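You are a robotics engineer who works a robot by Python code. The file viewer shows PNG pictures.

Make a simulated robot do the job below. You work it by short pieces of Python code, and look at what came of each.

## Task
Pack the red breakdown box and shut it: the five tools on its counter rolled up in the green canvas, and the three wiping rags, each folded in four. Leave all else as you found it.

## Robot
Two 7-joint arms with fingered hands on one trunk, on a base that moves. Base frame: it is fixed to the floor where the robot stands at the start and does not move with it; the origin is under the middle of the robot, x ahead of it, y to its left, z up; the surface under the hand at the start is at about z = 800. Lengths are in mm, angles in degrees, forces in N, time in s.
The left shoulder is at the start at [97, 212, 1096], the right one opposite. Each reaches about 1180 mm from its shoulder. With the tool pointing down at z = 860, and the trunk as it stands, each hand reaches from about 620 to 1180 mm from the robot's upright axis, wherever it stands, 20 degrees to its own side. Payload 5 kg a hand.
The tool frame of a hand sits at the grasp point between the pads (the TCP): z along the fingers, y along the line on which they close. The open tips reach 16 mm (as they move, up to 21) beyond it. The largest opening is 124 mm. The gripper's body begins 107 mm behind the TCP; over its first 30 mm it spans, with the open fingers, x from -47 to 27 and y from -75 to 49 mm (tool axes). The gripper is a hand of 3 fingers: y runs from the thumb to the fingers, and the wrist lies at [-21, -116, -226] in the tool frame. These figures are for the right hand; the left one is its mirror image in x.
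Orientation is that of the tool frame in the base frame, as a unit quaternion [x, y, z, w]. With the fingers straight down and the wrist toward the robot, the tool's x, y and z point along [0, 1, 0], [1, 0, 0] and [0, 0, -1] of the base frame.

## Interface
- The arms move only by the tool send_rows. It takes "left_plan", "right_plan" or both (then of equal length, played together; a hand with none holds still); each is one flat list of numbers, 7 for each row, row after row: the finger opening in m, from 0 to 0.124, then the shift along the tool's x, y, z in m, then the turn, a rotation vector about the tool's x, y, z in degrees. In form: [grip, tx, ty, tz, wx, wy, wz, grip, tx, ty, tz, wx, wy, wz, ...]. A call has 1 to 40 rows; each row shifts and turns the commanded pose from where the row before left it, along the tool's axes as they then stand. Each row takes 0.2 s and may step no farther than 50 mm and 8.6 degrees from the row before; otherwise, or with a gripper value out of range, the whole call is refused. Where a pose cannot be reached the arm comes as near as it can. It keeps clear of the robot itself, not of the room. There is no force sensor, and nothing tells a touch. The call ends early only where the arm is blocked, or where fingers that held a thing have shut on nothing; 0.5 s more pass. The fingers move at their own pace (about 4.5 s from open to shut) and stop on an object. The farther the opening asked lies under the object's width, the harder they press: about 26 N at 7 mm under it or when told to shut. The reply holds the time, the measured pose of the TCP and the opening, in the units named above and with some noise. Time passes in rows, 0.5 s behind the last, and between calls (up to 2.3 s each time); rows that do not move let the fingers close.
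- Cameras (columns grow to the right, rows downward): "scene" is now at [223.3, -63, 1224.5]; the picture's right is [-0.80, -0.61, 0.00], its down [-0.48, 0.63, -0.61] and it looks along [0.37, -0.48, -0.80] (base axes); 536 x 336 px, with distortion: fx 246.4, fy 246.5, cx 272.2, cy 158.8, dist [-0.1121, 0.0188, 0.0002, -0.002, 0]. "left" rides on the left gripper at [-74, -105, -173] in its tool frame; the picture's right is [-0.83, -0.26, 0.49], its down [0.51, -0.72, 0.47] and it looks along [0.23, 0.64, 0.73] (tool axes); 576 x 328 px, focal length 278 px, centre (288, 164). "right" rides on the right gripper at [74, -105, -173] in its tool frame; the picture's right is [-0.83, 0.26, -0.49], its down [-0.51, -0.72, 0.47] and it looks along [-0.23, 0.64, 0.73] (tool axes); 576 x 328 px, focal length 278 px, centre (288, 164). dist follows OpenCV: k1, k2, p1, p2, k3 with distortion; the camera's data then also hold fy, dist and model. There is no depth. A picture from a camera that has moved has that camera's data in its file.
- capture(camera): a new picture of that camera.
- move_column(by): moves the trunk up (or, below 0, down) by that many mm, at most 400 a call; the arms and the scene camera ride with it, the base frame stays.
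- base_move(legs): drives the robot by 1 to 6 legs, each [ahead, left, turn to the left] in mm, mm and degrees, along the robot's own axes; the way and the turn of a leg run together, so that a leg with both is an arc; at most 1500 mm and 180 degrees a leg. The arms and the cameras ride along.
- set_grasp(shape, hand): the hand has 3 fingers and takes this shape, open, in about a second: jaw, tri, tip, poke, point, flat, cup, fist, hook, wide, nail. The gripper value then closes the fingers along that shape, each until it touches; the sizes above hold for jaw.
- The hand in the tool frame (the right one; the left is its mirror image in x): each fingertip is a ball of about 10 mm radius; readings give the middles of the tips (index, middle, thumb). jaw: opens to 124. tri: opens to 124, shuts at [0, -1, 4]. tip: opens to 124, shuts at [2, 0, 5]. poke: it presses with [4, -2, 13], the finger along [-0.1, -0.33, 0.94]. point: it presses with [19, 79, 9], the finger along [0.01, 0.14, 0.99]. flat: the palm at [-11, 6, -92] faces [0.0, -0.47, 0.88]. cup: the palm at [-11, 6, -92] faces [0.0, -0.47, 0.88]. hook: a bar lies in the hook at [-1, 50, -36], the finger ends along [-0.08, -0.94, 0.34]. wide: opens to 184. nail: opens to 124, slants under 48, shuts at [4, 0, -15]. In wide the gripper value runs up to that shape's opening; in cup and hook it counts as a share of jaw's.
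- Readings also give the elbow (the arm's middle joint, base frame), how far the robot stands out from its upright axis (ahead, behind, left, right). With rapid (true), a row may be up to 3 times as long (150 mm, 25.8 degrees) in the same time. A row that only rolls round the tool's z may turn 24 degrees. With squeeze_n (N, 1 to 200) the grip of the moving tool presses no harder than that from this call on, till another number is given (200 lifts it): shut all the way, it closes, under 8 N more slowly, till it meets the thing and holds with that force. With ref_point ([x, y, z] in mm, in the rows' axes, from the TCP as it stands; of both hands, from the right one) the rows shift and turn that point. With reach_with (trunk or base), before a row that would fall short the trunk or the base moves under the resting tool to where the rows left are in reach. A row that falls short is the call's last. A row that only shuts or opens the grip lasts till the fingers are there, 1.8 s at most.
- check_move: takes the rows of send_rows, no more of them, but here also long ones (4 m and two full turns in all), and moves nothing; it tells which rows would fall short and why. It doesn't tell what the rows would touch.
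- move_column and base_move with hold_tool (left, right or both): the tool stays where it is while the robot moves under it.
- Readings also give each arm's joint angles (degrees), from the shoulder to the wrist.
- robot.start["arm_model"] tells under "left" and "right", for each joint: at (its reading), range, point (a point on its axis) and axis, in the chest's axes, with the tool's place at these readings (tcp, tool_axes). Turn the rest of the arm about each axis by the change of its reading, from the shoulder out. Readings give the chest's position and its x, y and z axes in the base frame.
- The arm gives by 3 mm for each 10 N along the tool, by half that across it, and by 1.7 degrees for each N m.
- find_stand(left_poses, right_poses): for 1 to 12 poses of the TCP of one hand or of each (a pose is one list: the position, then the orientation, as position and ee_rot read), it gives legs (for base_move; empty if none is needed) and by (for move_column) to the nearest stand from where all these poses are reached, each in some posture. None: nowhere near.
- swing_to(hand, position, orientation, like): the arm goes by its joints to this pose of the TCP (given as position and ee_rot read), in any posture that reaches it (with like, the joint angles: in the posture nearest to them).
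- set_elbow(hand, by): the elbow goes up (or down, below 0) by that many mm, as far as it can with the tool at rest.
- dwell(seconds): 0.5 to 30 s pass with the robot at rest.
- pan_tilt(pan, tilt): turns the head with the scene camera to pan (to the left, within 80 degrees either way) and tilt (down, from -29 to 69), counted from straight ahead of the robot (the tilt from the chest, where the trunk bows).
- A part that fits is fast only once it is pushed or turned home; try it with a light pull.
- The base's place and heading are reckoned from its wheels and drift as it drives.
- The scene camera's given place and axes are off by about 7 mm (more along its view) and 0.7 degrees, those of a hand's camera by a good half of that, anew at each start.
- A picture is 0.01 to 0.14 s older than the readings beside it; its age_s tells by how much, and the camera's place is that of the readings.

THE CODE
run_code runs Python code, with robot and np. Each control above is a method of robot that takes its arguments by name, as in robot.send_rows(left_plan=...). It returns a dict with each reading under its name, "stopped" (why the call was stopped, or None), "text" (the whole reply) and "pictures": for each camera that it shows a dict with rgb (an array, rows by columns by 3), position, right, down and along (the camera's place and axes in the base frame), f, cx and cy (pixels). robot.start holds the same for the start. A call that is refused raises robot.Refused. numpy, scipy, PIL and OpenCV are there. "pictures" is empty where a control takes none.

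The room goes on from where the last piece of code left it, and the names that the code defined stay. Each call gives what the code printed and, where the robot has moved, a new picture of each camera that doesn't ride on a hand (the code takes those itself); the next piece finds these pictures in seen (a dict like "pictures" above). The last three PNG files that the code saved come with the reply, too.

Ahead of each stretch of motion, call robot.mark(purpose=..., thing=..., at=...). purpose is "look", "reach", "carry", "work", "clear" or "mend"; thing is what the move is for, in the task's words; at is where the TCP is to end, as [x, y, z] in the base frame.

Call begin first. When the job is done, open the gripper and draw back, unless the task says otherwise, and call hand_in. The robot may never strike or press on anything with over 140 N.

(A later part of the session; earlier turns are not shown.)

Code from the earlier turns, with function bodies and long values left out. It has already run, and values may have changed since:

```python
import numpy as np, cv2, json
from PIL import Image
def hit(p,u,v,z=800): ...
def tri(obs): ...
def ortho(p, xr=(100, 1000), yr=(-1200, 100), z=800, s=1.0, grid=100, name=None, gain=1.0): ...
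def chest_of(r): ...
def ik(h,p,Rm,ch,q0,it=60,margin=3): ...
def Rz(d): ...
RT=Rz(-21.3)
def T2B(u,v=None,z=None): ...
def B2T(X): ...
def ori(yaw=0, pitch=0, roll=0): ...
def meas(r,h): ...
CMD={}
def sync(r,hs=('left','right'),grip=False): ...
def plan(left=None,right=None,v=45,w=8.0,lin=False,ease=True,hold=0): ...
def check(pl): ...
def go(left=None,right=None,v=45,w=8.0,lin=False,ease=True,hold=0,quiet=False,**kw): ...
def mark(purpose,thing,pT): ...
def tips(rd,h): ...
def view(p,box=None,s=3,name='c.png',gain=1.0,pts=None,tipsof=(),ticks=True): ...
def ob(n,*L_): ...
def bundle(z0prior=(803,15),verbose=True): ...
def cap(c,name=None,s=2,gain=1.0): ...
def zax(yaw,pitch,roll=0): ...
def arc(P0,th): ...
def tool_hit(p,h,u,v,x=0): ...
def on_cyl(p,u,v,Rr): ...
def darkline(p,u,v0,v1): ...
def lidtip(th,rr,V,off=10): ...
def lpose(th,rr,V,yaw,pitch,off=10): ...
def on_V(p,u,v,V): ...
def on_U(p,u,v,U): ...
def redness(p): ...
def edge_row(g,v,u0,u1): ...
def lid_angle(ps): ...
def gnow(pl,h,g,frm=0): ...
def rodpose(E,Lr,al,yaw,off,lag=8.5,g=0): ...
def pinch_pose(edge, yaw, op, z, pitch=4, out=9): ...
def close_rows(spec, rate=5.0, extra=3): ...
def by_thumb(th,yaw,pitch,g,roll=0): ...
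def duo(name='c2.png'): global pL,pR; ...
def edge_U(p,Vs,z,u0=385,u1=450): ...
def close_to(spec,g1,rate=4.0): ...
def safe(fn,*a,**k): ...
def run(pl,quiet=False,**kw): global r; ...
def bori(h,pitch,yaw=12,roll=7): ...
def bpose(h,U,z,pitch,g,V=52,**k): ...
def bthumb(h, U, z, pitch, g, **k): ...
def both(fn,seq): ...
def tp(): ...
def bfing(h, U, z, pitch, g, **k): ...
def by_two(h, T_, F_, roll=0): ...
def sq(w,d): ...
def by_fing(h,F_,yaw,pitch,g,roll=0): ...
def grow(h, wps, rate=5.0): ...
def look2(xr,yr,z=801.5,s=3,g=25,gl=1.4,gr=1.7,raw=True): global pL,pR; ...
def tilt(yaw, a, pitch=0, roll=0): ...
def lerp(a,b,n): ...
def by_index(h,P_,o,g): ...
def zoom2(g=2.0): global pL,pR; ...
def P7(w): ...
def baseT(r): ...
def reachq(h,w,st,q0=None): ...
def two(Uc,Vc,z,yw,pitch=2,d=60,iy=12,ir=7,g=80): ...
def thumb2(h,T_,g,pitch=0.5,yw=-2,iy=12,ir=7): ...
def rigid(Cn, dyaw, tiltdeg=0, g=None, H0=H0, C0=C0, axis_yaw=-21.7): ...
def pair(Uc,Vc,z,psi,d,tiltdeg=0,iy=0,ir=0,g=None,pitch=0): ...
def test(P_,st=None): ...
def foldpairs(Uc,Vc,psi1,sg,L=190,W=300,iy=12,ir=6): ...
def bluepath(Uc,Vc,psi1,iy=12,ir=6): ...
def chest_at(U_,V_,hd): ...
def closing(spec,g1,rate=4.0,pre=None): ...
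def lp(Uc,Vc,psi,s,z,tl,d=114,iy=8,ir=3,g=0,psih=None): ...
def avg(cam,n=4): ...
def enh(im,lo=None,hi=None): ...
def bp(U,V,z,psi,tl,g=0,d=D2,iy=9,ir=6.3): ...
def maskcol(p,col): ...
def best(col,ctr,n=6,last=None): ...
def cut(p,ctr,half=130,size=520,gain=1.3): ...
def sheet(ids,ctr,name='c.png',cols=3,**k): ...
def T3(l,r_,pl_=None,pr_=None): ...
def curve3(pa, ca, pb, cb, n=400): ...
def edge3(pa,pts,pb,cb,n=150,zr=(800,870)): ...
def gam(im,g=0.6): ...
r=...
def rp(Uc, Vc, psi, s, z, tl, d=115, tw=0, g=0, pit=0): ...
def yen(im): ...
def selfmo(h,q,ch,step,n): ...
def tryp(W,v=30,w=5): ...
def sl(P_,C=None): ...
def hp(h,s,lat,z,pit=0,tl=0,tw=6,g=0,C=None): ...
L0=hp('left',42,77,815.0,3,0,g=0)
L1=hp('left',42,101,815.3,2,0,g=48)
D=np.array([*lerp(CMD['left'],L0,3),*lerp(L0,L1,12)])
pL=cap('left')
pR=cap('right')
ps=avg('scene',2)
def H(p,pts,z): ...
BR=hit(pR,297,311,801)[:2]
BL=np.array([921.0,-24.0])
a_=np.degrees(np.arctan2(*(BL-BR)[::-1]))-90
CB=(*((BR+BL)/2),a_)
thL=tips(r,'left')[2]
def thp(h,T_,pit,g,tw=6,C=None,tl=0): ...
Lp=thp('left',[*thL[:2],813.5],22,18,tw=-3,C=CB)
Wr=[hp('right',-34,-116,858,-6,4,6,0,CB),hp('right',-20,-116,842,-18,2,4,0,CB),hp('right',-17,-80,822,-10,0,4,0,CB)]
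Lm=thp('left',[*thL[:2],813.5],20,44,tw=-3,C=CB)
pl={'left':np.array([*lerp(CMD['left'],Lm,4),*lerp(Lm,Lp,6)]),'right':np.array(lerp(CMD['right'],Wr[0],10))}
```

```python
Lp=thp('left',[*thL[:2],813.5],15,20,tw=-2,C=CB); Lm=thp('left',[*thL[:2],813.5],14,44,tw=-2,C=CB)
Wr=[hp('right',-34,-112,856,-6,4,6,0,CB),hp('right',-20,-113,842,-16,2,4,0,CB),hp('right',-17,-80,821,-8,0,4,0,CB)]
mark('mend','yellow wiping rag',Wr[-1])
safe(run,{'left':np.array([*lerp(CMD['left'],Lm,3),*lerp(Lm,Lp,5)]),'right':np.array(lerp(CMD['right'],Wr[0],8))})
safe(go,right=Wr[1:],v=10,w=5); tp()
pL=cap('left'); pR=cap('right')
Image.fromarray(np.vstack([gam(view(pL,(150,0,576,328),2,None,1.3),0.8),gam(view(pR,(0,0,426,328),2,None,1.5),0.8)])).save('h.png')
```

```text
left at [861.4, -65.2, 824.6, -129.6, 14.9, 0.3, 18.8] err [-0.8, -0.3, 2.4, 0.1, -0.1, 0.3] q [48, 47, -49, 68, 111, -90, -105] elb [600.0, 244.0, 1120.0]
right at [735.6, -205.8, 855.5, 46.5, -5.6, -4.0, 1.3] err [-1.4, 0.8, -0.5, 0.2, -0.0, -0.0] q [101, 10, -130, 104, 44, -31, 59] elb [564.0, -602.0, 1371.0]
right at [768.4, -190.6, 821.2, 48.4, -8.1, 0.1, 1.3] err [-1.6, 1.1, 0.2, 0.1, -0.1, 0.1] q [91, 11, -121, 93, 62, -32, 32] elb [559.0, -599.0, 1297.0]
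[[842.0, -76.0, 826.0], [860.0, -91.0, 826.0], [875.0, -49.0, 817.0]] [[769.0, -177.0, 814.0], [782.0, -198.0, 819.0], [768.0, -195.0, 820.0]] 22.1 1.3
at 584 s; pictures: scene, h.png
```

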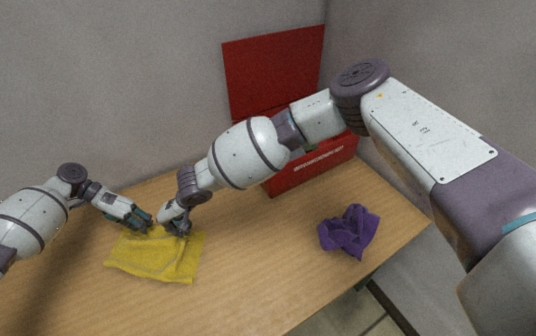

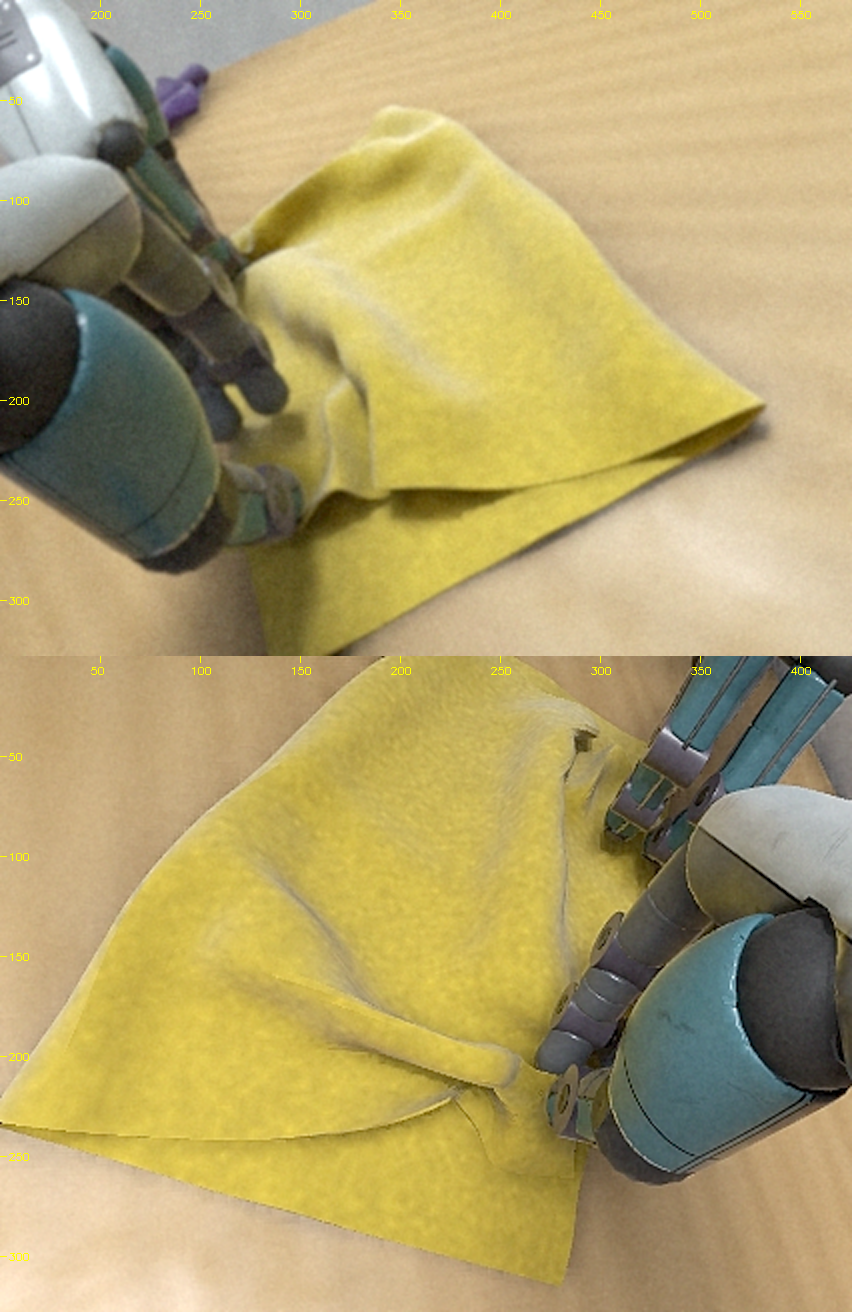

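```python
def PB(s,lat,z): return np.array([CB[0],CB[1],z])+Rz(CB[2])@[s,lat,0]
print(sl(hit(pR,287,260,803),CB),sl(hit(pR,282,313,801),CB),[sl(t,CB) for t in tips(r,'right')])
Lq=CMD['left'].copy(); Lq[2]-=1.8
R0=hp('right',-17,-80,815.5,6,0,4,0,CB); R1=thp('right',PB(-17,-100,810.2),7,14,4,CB); R2=thp('right',PB(-17,-131,810.2),6,44,4,CB)
Dr=np.array([*lerp(CMD['right'],R0,3),*lerp(R0,R1,4),*lerp(R1,R2,7)])
try: run({'left':np.array([Lq]*len(Dr)),'right':Dr})
except RuntimeError: pass
tp(); pL=cap('left'); pR=cap('right')
Image.fromarray(np.vstack([gam(view(pL,(150,0,576,328),2,None,1.3),0.8),gam(view(pR,(0,0,426,328),2,None,1.5),0.8)])).save('h.png')
ps=avg('scene',2); ortho(ps,(560,1000),(-340,100),z=803,s=2,grid=50,name='o.png',gain=1.2)
```

```text
[-1.0, -106.0] [7.0, -141.0] [[-27.0, -69.0], [-4.0, -78.0], [-17.0, -84.0]]
left at [862.5, -64.7, 824.9, -129.6, 14.6, 0.5, 21.4] err [0.2, 0.2, 4.5, 0.1, -0.4, 0.5] q [48, 47, -49, 68, 111, -89, -105] elb [601.0, 243.0, 1121.0]
right at [758.0, -206.3, 819.7, 48.4, 5.9, 0.1, 47.2] err [-1.4, 2.6, 2.4, 0.1, -0.1, 0.1] q [82, 22, -114, 99, 39, -26, 41] elb [498.0, -671.0, 1236.0]
[[843.0, -76.0, 825.0], [861.0, -90.0, 825.0], [875.0, -51.0, 817.0]] [[773.0, -179.0, 818.0], [791.0, -194.0, 819.0], [733.0, -234.0, 811.0]] 21.4 47.2
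at 587 s; pictures: scene, h.png, o.png
```

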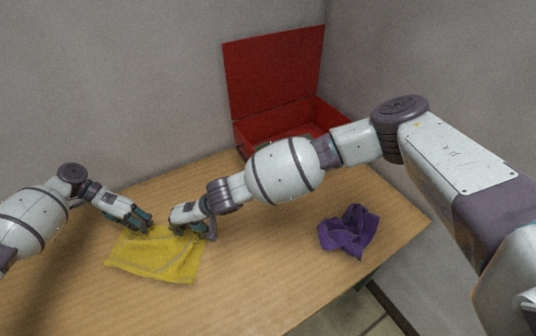

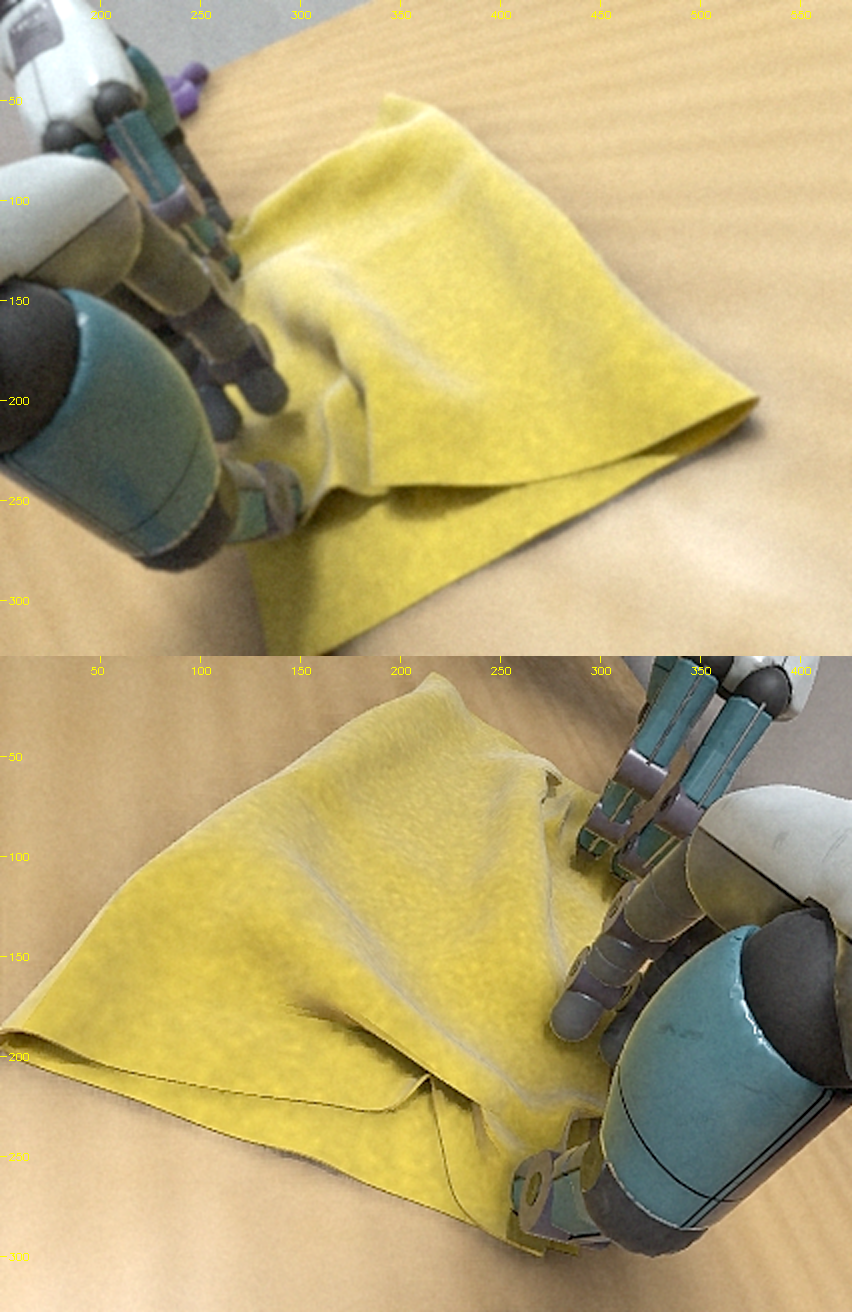

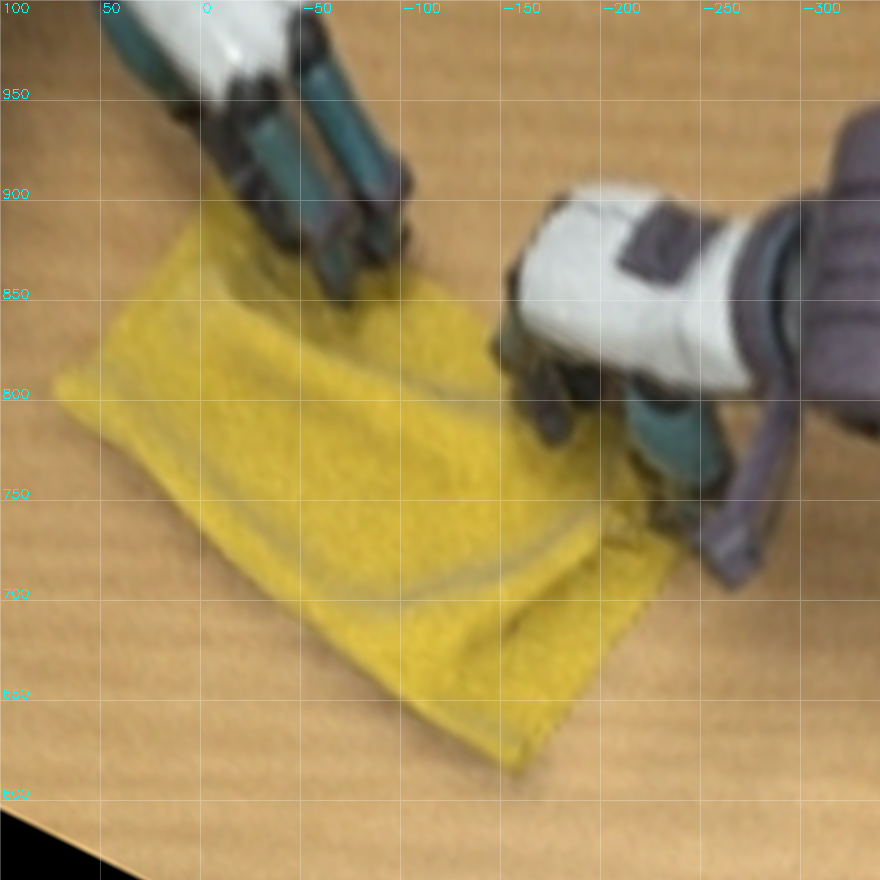

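```python
print(sl(hit(pL,282,327,805),CB),[sl(t,CB) for t in tips(r,'left')])
Rq=CMD['right'].copy(); Rq[2]-=2.6
L0=thp('left',PB(-21,95,815.2),13,22,-2,CB); L1=thp('left',PB(-11,136,815.2),9,44,2,CB)
Dl=np.array([*lerp(CMD['left'],L0,2),*lerp(L0,L1,7)])
try: run({'left':Dl,'right':np.array([Rq]*len(Dl))})
except RuntimeError: pass
tp(); pL=cap('left'); pR=cap('right')
Image.fromarray(np.vstack([gam(view(pL,(150,0,576,328),2,None,1.3),0.8),gam(view(pR,(0,0,426,328),2,None,1.5),0.8)])).save('h.png')
ps=avg('scene',2); ortho(ps,(560,1000),(-340,100),z=803,s=2,grid=50,name='o.png',gain=1.2)
```

```text
[-1.0, 139.0] [[-30.0, 56.0], [-7.0, 56.0], [-21.0, 96.0]]
left at [886.6, -50.1, 825.7, -125.5, 8.9, -0.0, 45.9] err [-2.5, -0.9, 1.8, 0.2, -0.1, -0.0] q [49, 48, -50, 68, 108, -86, -102] elb [606.0, 250.0, 1133.0]
right at [757.9, -207.8, 818.7, 48.3, 5.6, 0.1, 42.9] err [-1.5, 1.2, 4.0, -0.0, -0.4, 0.1] q [82, 22, -114, 99, 40, -26, 40] elb [499.0, -671.0, 1236.0]
[[862.0, -71.0, 826.0], [881.0, -85.0, 825.0], [906.0, -22.0, 817.0]] [[773.0, -180.0, 817.0], [791.0, -195.0, 818.0], [737.0, -231.0, 812.0]] 45.9 42.9
at 589 s; pictures: scene, h.png, o.png
```

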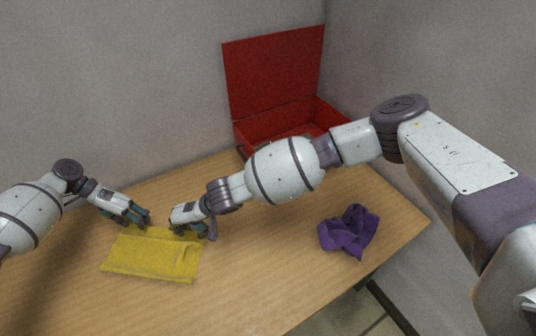

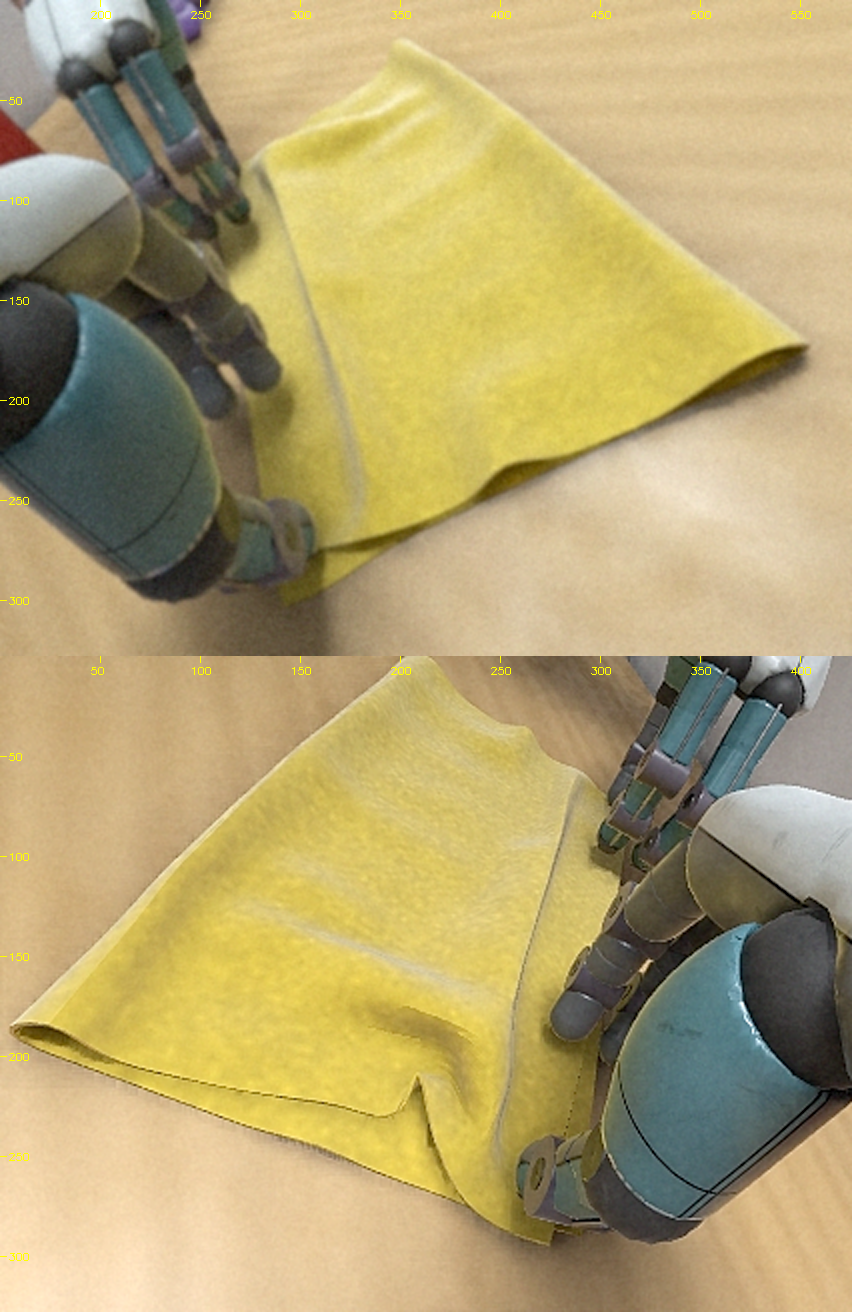

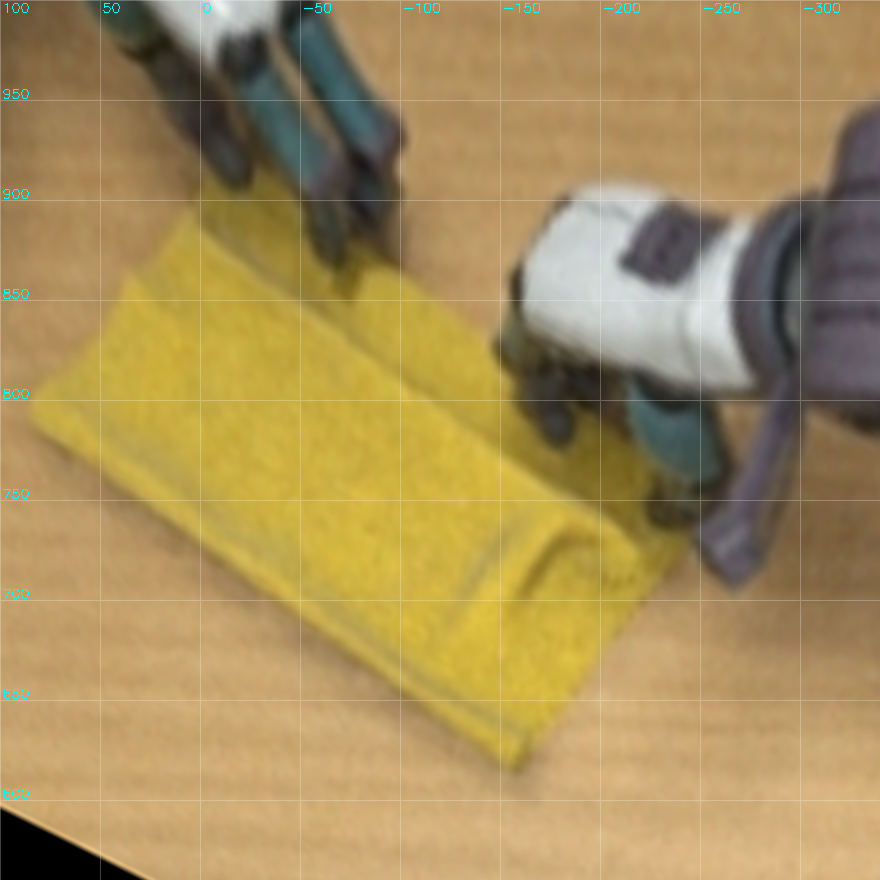

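```python
tR=tips(r,'right')[2]; tL=tips(r,'left')[2]
print('now',test(pair(768,-87,812,53.7,58,0,9,6.3,84,1)))
D=[]
for a in np.linspace(0,-14,8)[1:]:
    T_=tR+Rz(a)@(tL-tR); D.append(by_thumb([T_[0],T_[1],814.0],-125.5-a*0.5,9,44))
print(np.round(D[-1]),reachq('left',D[-1],baseT(r)))
Rq=CMD['right'].copy(); Rq[2]+=0.8
pl={'left':np.array(D),'right':np.array([Rq]*len(D))}; res=check(pl)
if 'every row' in res['text']:
    mark('work','yellow wiping rag',D[-1]); safe(run,pl); tp()
    ps=avg('scene',2); ortho(ps,(580,1020),(-320,120),z=803,s=2,grid=50,name='o.png',gain=1.2)
```

```text
now   l J4 125 J6 -99 J7 136 e0,0 elbV 318  r J4 77 J6 -24 J7 -18 e0,0 elbV -554
[ 937.  -96.  823. -118.    9.    0.   44.] ([68, 46, -81, 59, 128, -72, -104], 0, 0, [665.0, 212.0, 1200.0])
check(7 rows): every row is in reach
left fingertips at the last pose, as now bent (base frame): [[809.0, -444.0, 822.0], [824.0, -462.0, 822.0], [864.0, -408.0, 814.0]]
right fingertips at the last pose, as now bent (base frame): [[655.0, -448.0, 813.0], [666.0, -469.0, 814.0], [604.0, -483.0, 807.0]]
left at [935.0, -94.7, 825.5, -118.4, 8.7, 0.2, 42.6] err [-2.4, 1.3, 2.8, 0.1, -0.3, 0.2] q [53, 42, -50, 60, 105, -83, -98] elb [630.0, 203.0, 1125.0]
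right at [758.3, -206.5, 818.7, 48.4, 5.8, 0.0, 44.9] err [-1.1, 2.4, 3.2, 0.1, -0.2, 0.0] q [82, 22, -114, 99, 39, -26, 40] elb [499.0, -671.0, 1235.0]
[[913.0, -119.0, 826.0], [934.0, -130.0, 825.0], [951.0, -67.0, 816.0]] [[774.0, -179.0, 817.0], [791.0, -194.0, 818.0], [737.0, -231.0, 813.0]] 42.6 44.9
at 591 s; pictures: scene, o.png
```

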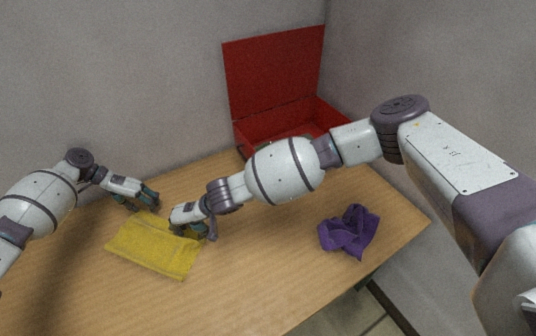

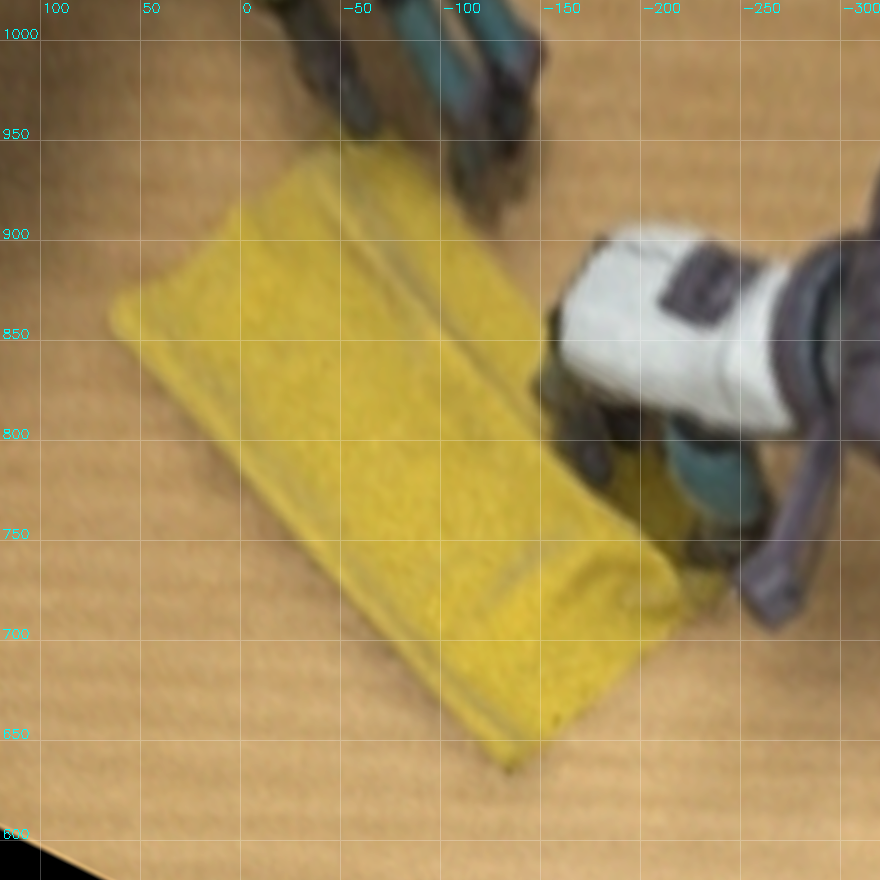

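```python
Fm=np.array([741,-37.]); Em=np.array([853,-155.]); dv=Em-Fm; Ln=np.linalg.norm(dv); dv/=Ln; PS2=np.degrees(np.arctan2(dv[1],dv[0]))+90; PS2=(PS2+41.3)/2
C2=(Fm+Em)/2; D2=56.0; print(Ln,PS2,C2)
P_=pair(*C2,848,PS2,D2,0,10.5,6.7,84,1.2); print(test(P_))
Wl=[[925,-85,862,-112,6,0,48],[830,5,895,-45,2,-2,66],[765,-35,880,12,1,-6,80],P_['left']]
Wr=[[758,-208,852,48,4,0,50],[790,-205,872,50,2,3,66],[822,-160,868,52,1,6,80],P_['right']]
pl=plan(left=Wl,right=Wr,v=[25,42,42,30],w=8); res=check(pl)
if 'every row' in res['text']:
    mark('reach','yellow wiping rag',[*P_['right'][:2],814]); safe(run,pl); tp()
    look2((670,940),((-180,70),(-270,-20)),z=803,s=2.2,g=25,gl=1.2,gr=1.4)
```

```text
162.68988905276197 42.40283320436673 [797. -96.]
  l J4 126 J6 -90 J7 124 e0,0 elbV 339  r J4 81 J6 -25 J7 4 e0,0 elbV -576
check(21 rows): every row is in reach
left fingertips at the last pose, as now bent (base frame): [[719.0, -329.0, 847.0], [715.0, -305.0, 845.0], [655.0, -333.0, 846.0]]
right fingertips at the last pose, as now bent (base frame): [[749.0, -406.0, 844.0], [762.0, -426.0, 842.0], [700.0, -446.0, 844.0]]
left at [758.7, -54.1, 851.6, 32.0, 1.2, -6.7, 85.1] err [-0.6, 0.5, -0.4, 0.2, 0.1, -0.2] q [17, 52, -39, 126, 6, -95, 102] elb [457.0, 329.0, 1071.0]
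right at [833.3, -135.4, 847.6, 53.0, 1.3, 6.4, 81.8] err [-1.4, 1.9, -0.4, -0.0, 0.1, -0.1] q [89, 8, -116, 82, 87, -23, 6] elb [568.0, -573.0, 1280.0]
[[807.0, -36.0, 849.0], [795.0, -14.0, 846.0], [714.0, -83.0, 846.0]] [[857.0, -88.0, 845.0], [876.0, -103.0, 844.0], [802.0, -177.0, 844.0]] 85.1 81.8
at 596 s; pictures: scene, h.png, o.png
```

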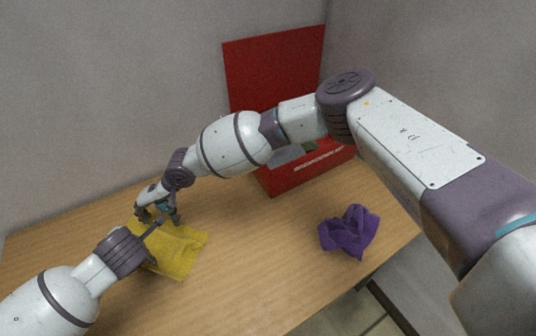

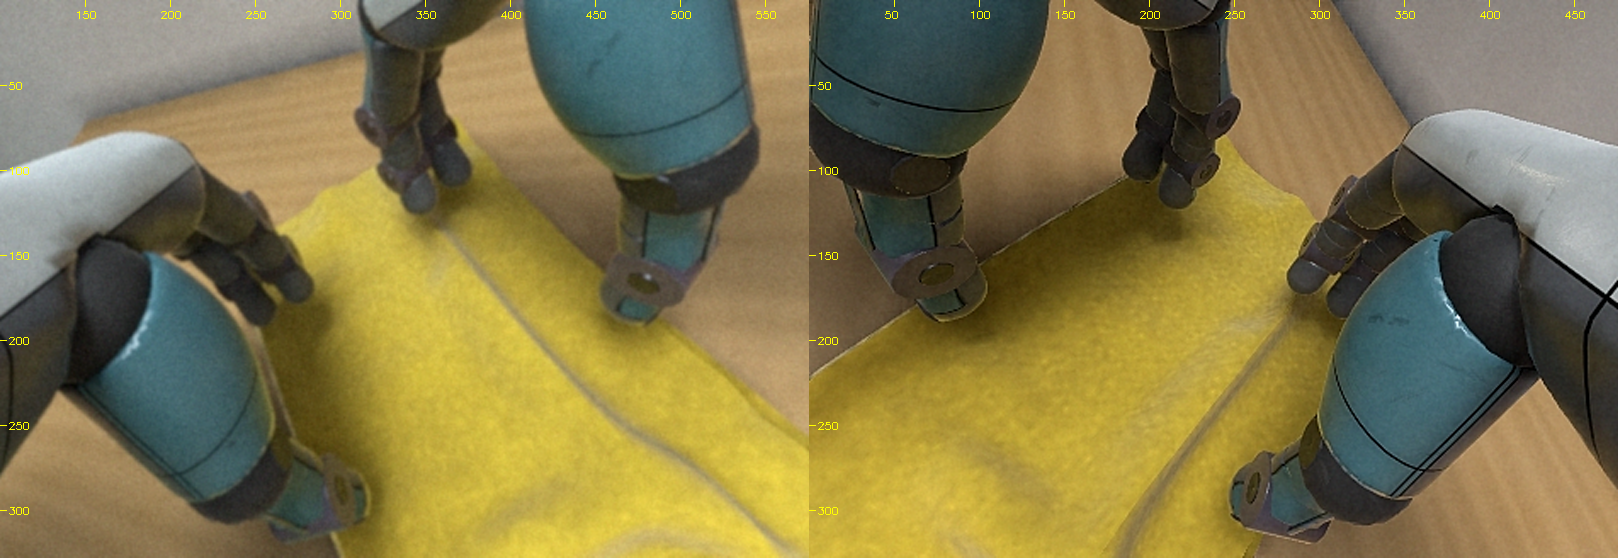

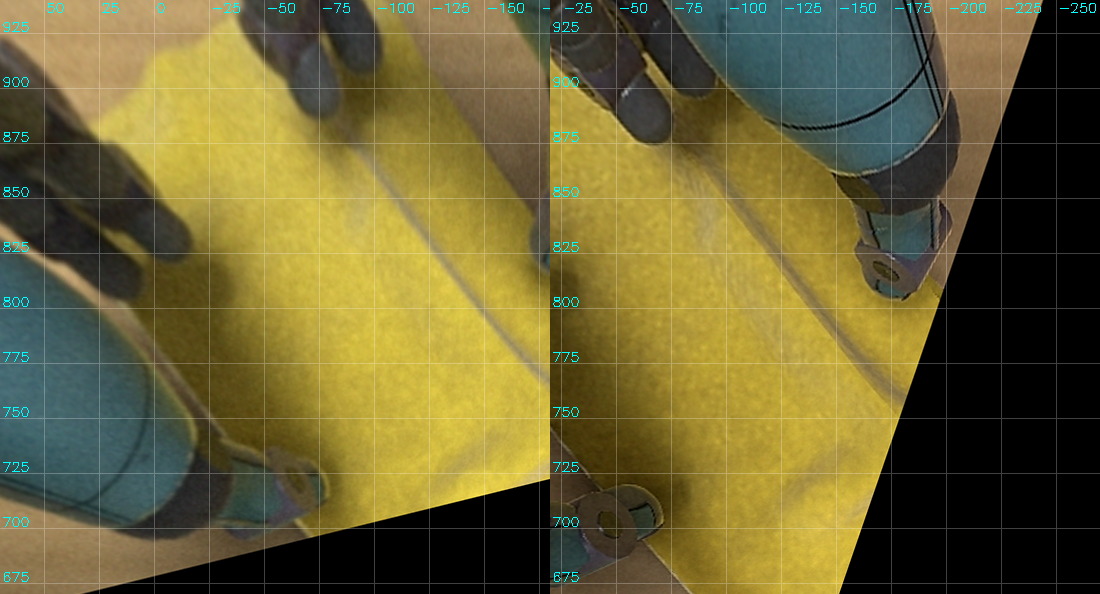

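```python
sync(r)
P_=pair(*C2,813.0,PS2,D2,0,10.5,6.7,84,1.2); P_['left'][2]=818.8; P_['right'][0]+=1.5; P_['right'][1]-=1.0
go(left=[P_['left']],right=[P_['right']],v=13)
mark('work','yellow wiping rag',CMD['right'])
pl={}
for h in ('left','right'):
    e=meas(r,h)[2]-CMD[h][2]; a=CMD[h].copy(); a[2]-=max(0,2.7-e); a[6]=0; pl[h]=np.array([a]*14)
try: run(pl)
except RuntimeError:
    for h in CMD: CMD[h][6]=0
tp(); zoom2(1.3)
ps=cap('scene'); ortho(ps,(580,1020),(-320,120),z=803,s=2,grid=50,name='o.png',gain=1.2)
```

```text
left at [758.9, -54.7, 821.0, 31.9, 1.3, -6.6, 85.1] err [-0.3, -0.0, 2.2, 0.1, 0.2, -0.2] q [16, 51, -41, 123, 4, -92, 102] elb [453.0, 325.0, 1065.0]
right at [836.0, -137.6, 815.5, 52.9, 1.0, 6.5, 81.8] err [-0.3, 0.7, 2.5, -0.1, -0.2, -0.0] q [86, 6, -117, 78, 90, -22, 1] elb [565.0, -562.0, 1256.0]
left at [759.3, -55.7, 820.8, 31.9, 1.3, -6.6, 0.0] err [0.1, -1.0, 2.5, 0.2, 0.1, -0.2] q [16, 51, -41, 123, 4, -92, 103] elb [452.0, 324.0, 1064.0]
right at [835.6, -137.2, 815.9, 53.0, 0.9, 6.6, 0.0] err [-0.6, 1.1, 3.1, -0.1, -0.3, 0.1] q [86, 6, -117, 78, 90, -22, 1] elb [566.0, -562.0, 1257.0]
[[768.0, -61.0, 817.0], [760.0, -38.0, 817.0], [746.0, -59.0, 817.0]] [[829.0, -129.0, 812.0], [852.0, -141.0, 811.0], [828.0, -148.0, 813.0]] 0.0 0.0
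at 604 s; pictures: scene, h.png, o.png
```

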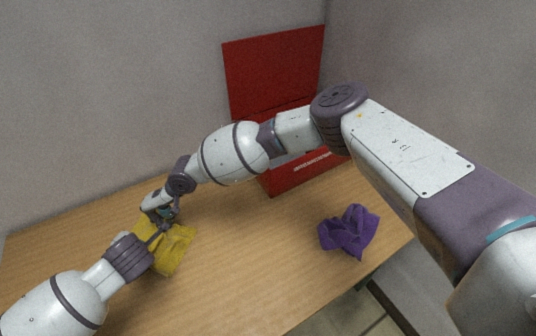

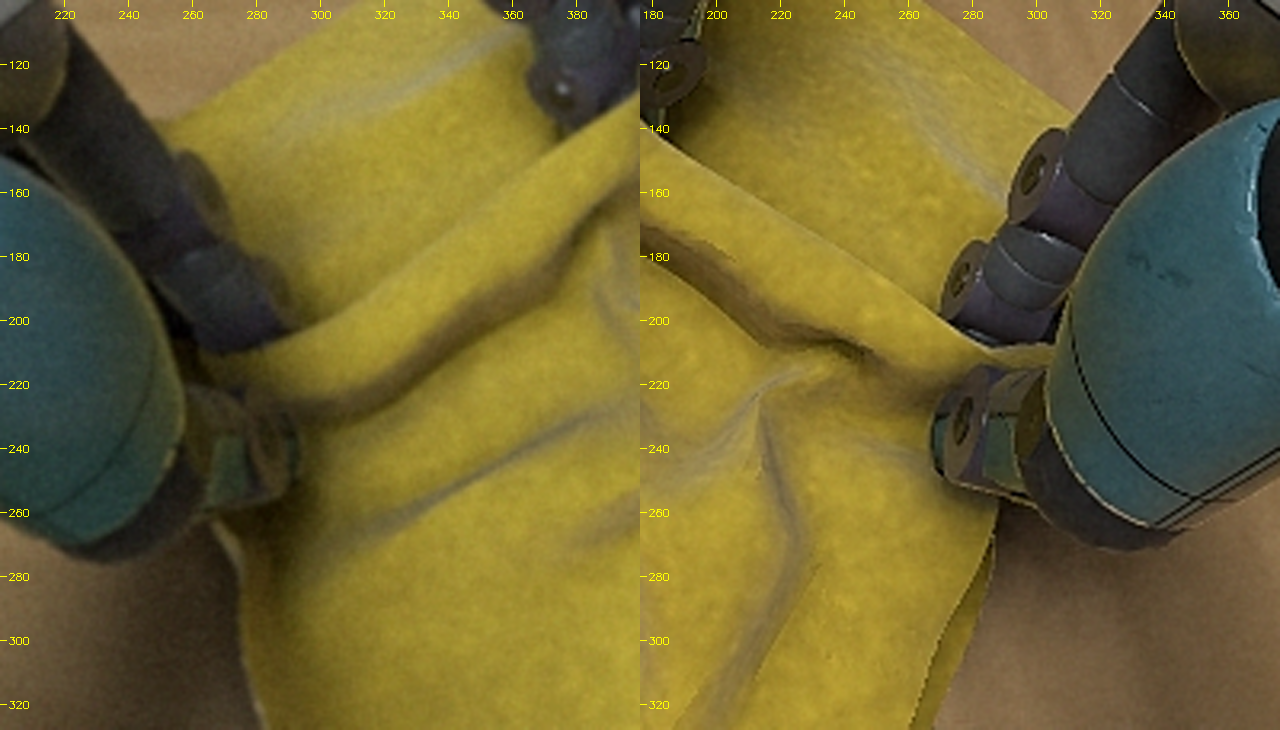

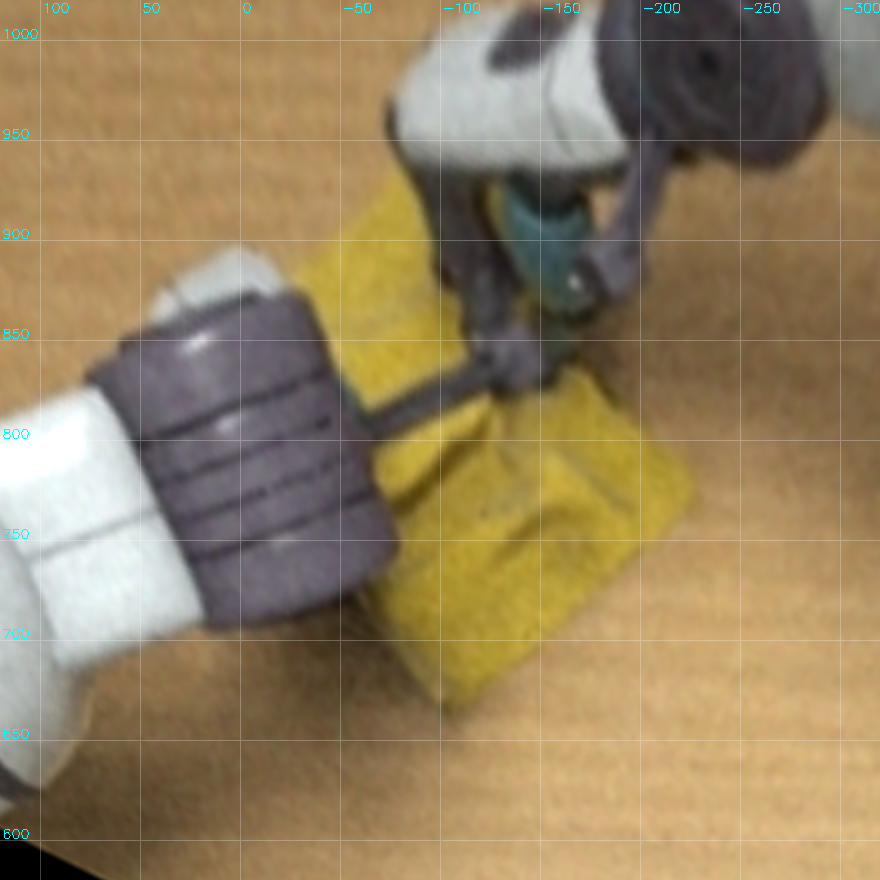

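```python
def bp(U,V,z,psi,tl,g=0): return pair(U,V,z,psi,D2,tl,10.5,6.7,g)
for V_,psi in ((-750,-12),(-770,-14),(-730,-10)):
    print(V_,psi)
    for nm,P_ in [('in',bp(812,V_+15,1100,psi,-5)),('s',bp(812,V_+15,950,psi,-10)),('e',bp(905,V_-5,865,psi,-17)),('rel',bp(928,V_-10,895,psi,-8))]:
        q,ep,er,pts=ik('right',T2B(np.array(P_['right'][:3])),RT@ori(*P_['right'][3:6]),chest_of(r),[92,30,-92,100,30,-70,70])
        print('  %4s'%nm,test(P_),'wrist',B2T(pts[5]).round(0))
```

```text
-750 -12
    in   l J4 74 J6 -78 J7 70 e0,0 elbV -157  r J4 85 J6 -53 J7 10 e0,0 elbV -855 wrist [ 703. -838. 1330.]
     s   l J4 65 J6 -69 J7 68 e0,0 elbV -167  r J4 77 J6 -46 J7 6 e0,0 elbV -839 wrist [ 722. -842. 1186.]
     e   l J4 11 J6 -52 J7 34 e6,1 elbV -312  r J4 36 J6 -55 J7 -15 e0,0 elbV -731 wrist [ 844. -868. 1108.]
   rel   l J4 25 J6 -52 J7 45 e0,0 elbV -275  r J4 44 J6 -46 J7 -13 e0,0 elbV -757 wrist [ 830. -866. 1129.]
-770 -14
    in   l J4 70 J6 -76 J7 67 e0,0 elbV -176  r J4 84 J6 -53 J7 10 e0,0 elbV -856 wrist [ 699. -854. 1330.]
     s   l J4 61 J6 -67 J7 64 e0,0 elbV -189  r J4 75 J6 -46 J7 6 e0,0 elbV -840 wrist [ 719. -859. 1187.]
     e   l J4 13 J6 -50 J7 34 e17,2 elbV -312  r J4 32 J6 -55 J7 -17 e0,0 elbV -727 wrist [ 840. -886. 1108.]
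   rel   l J4 14 J6 -47 J7 38 e6,1 elbV -313  r J4 42 J6 -46 J7 -14 e0,0 elbV -756 wrist [ 827. -882. 1129.]
-730 -10
    in   l J4 78 J6 -80 J7 73 e0,0 elbV -139  r J4 87 J6 -53 J7 10 e0,0 elbV -853 wrist [ 706. -822. 1330.]
     s   l J4 70 J6 -71 J7 71 e0,0 elbV -146  r J4 78 J6 -46 J7 6 e0,0 elbV -837 wrist [ 726. -826. 1186.]
     e   l J4 24 J6 -56 J7 43 e0,0 elbV -267  r J4 39 J6 -54 J7 -15 e0,0 elbV -733 wrist [ 848. -851. 1108.]
   rel   l J4 35 J6 -55 J7 52 e0,0 elbV -235  r J4 47 J6 -45 J7 -13 e0,0 elbV -758 wrist [ 834. -849. 1129.]
at 604 s; pictures: none, as the robot has not moved
```

```python
Wc=[pair(*(C2+[2,0]),880,PS2,D2,0,10.5,6.7,0,1),bp(808,-110,985,PS2-8,0),bp(835,-330,1112,8,-4),bp(818,-560,1114,0,-5),bp(814,-638,1080,-3,-8),bp(814,-642,958,-3,-12)]
for w in Wc: print(test(w))
pl=tryp(Wc,v=[18,28,35,35,26,26],w=5.5)
N1=int(np.argmin(np.linalg.norm(pl['right'][:,:3]-np.array(Wc[2]['right'][:3]),axis=1)))+1
mark('carry','yellow wiping rag',bp(915,-645,880,-3,-22)['right'])
safe(go,left=[w['left'] for w in Wc[:3]],right=[w['right'] for w in Wc[:3]],v=[18,28,35],w=5.5); tp(); look2(None,None)
ps=cap('scene'); view(ps,(130,60,330,240),5,'c.png',1.2)
```

```text
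l J4 129 J6 -91 J7 123 e0,0 elbV 345  r J4 83 J6 -28 J7 5 e0,0 elbV -586
  l J4 134 J6 -90 J7 112 e0,0 elbV 364  r J4 92 J6 -41 J7 20 e0,0 elbV -626
  l J4 121 J6 -88 J7 89 e0,0 elbV 219  r J4 102 J6 -57 J7 35 e0,0 elbV -763
  l J4 100 J6 -89 J7 85 e0,0 elbV 2  r J4 96 J6 -55 J7 18 e0,0 elbV -835
  l J4 89 J6 -84 J7 81 e0,0 elbV -70  r J4 89 J6 -55 J7 10 e0,0 elbV -841
  l J4 82 J6 -77 J7 80 e0,0 elbV -76  r J4 82 J6 -49 J7 6 e0,0 elbV -826
31 every row is in reach
left at [825.8, -276.2, 1114.8, -1.9, -4.1, -7.6, 0.0] err [-1.4, -1.6, -1.2, 0.1, -0.1, -0.2] q [55, 35, -41, 121, 34, -106, 69] elb [647.0, 151.0, 1118.0]
right at [844.1, -386.1, 1111.3, 18.3, -4.3, 7.4, 0.0] err [1.3, -0.7, -0.7, 0.2, -0.4, 0.0] q [115, 32, -116, 101, 87, -39, 37] elb [447.0, -739.0, 1480.0]
[[829.0, -286.0, 1111.0], [836.0, -262.0, 1109.0], [814.0, -273.0, 1112.0]] [[843.0, -376.0, 1107.0], [854.0, -399.0, 1105.0], [832.0, -392.0, 1110.0]] 0.0 0.0
at 609 s; pictures: scene, h.png, c.png
```

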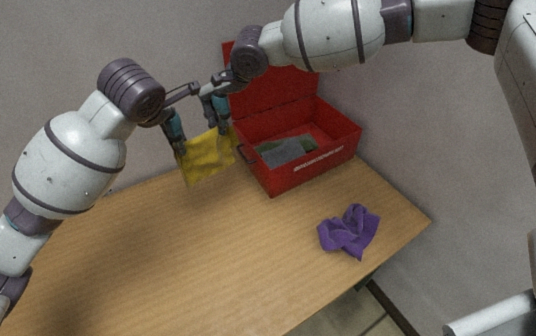

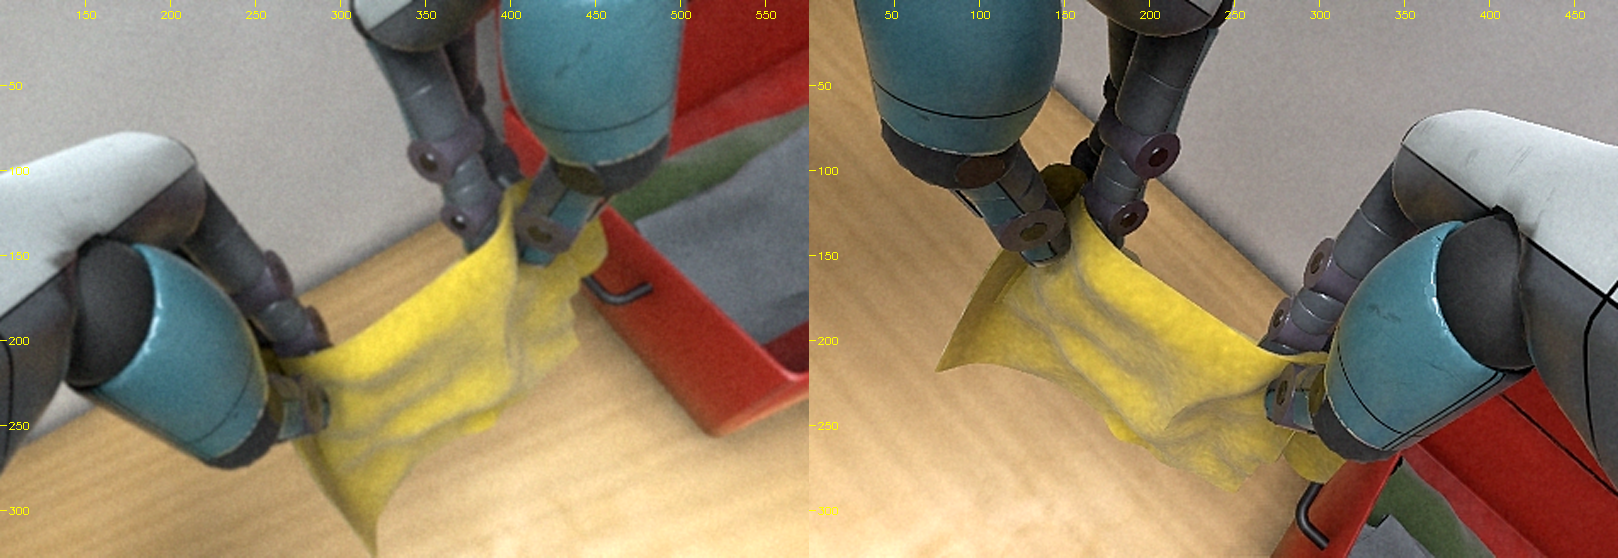

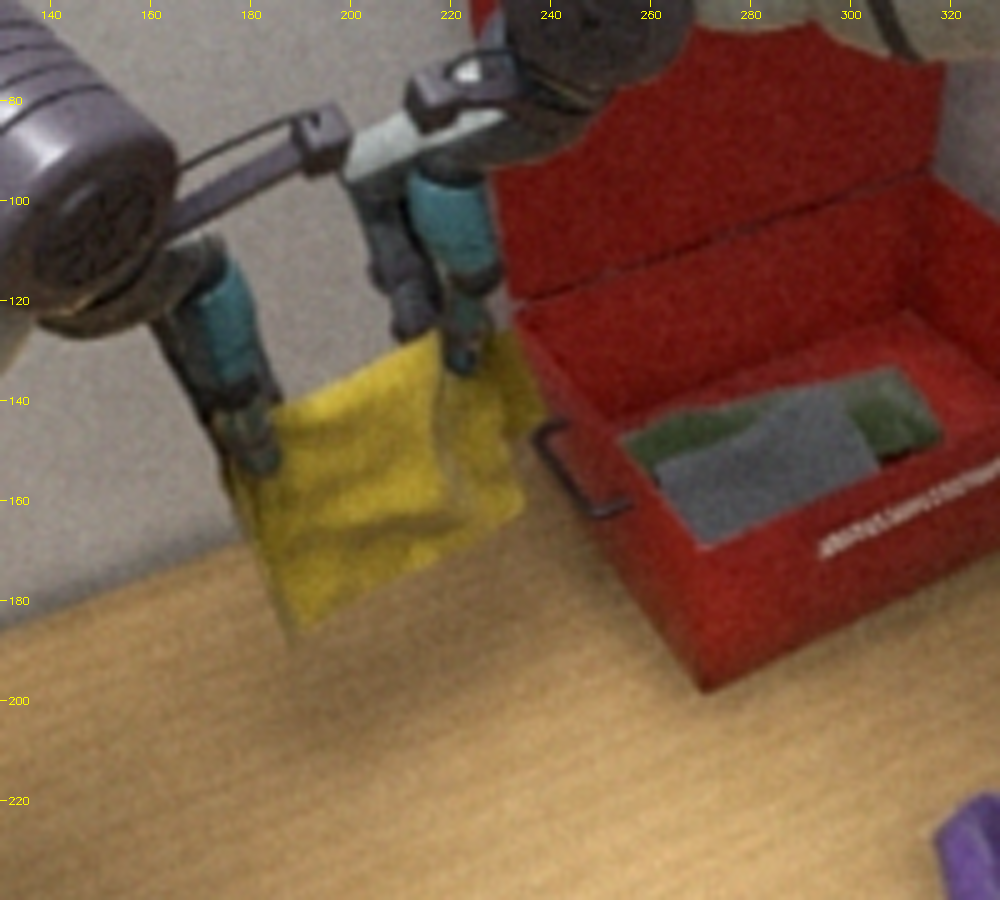

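```python
pL=avg('left',3); pR=avg('right',2); ps=avg('scene',4)
Image.fromarray(np.hstack([gam(view(pL,(370,80,490,250),4.5,None,1.3),0.75),gam(view(pR,(210,158,340,328),4.5,None,1.5),0.75)])).save('h.png')
Image.fromarray(gam(view(ps,(165,110,250,195),10,None,1.3),0.75)).save('c.png')
print(tri([(pL,457,150),(ps,238,143)]),tri([(pR,308,285),(ps,238,143)]))
```

```text
(array([ 845.1135378 , -442.76654157, 1035.61221061]), [2.0, 2.0]) (array([ 847.05706038, -445.43589597, 1033.14568891]), [3.6, 3.6])
at 609 s; pictures: h.png, c.png
```

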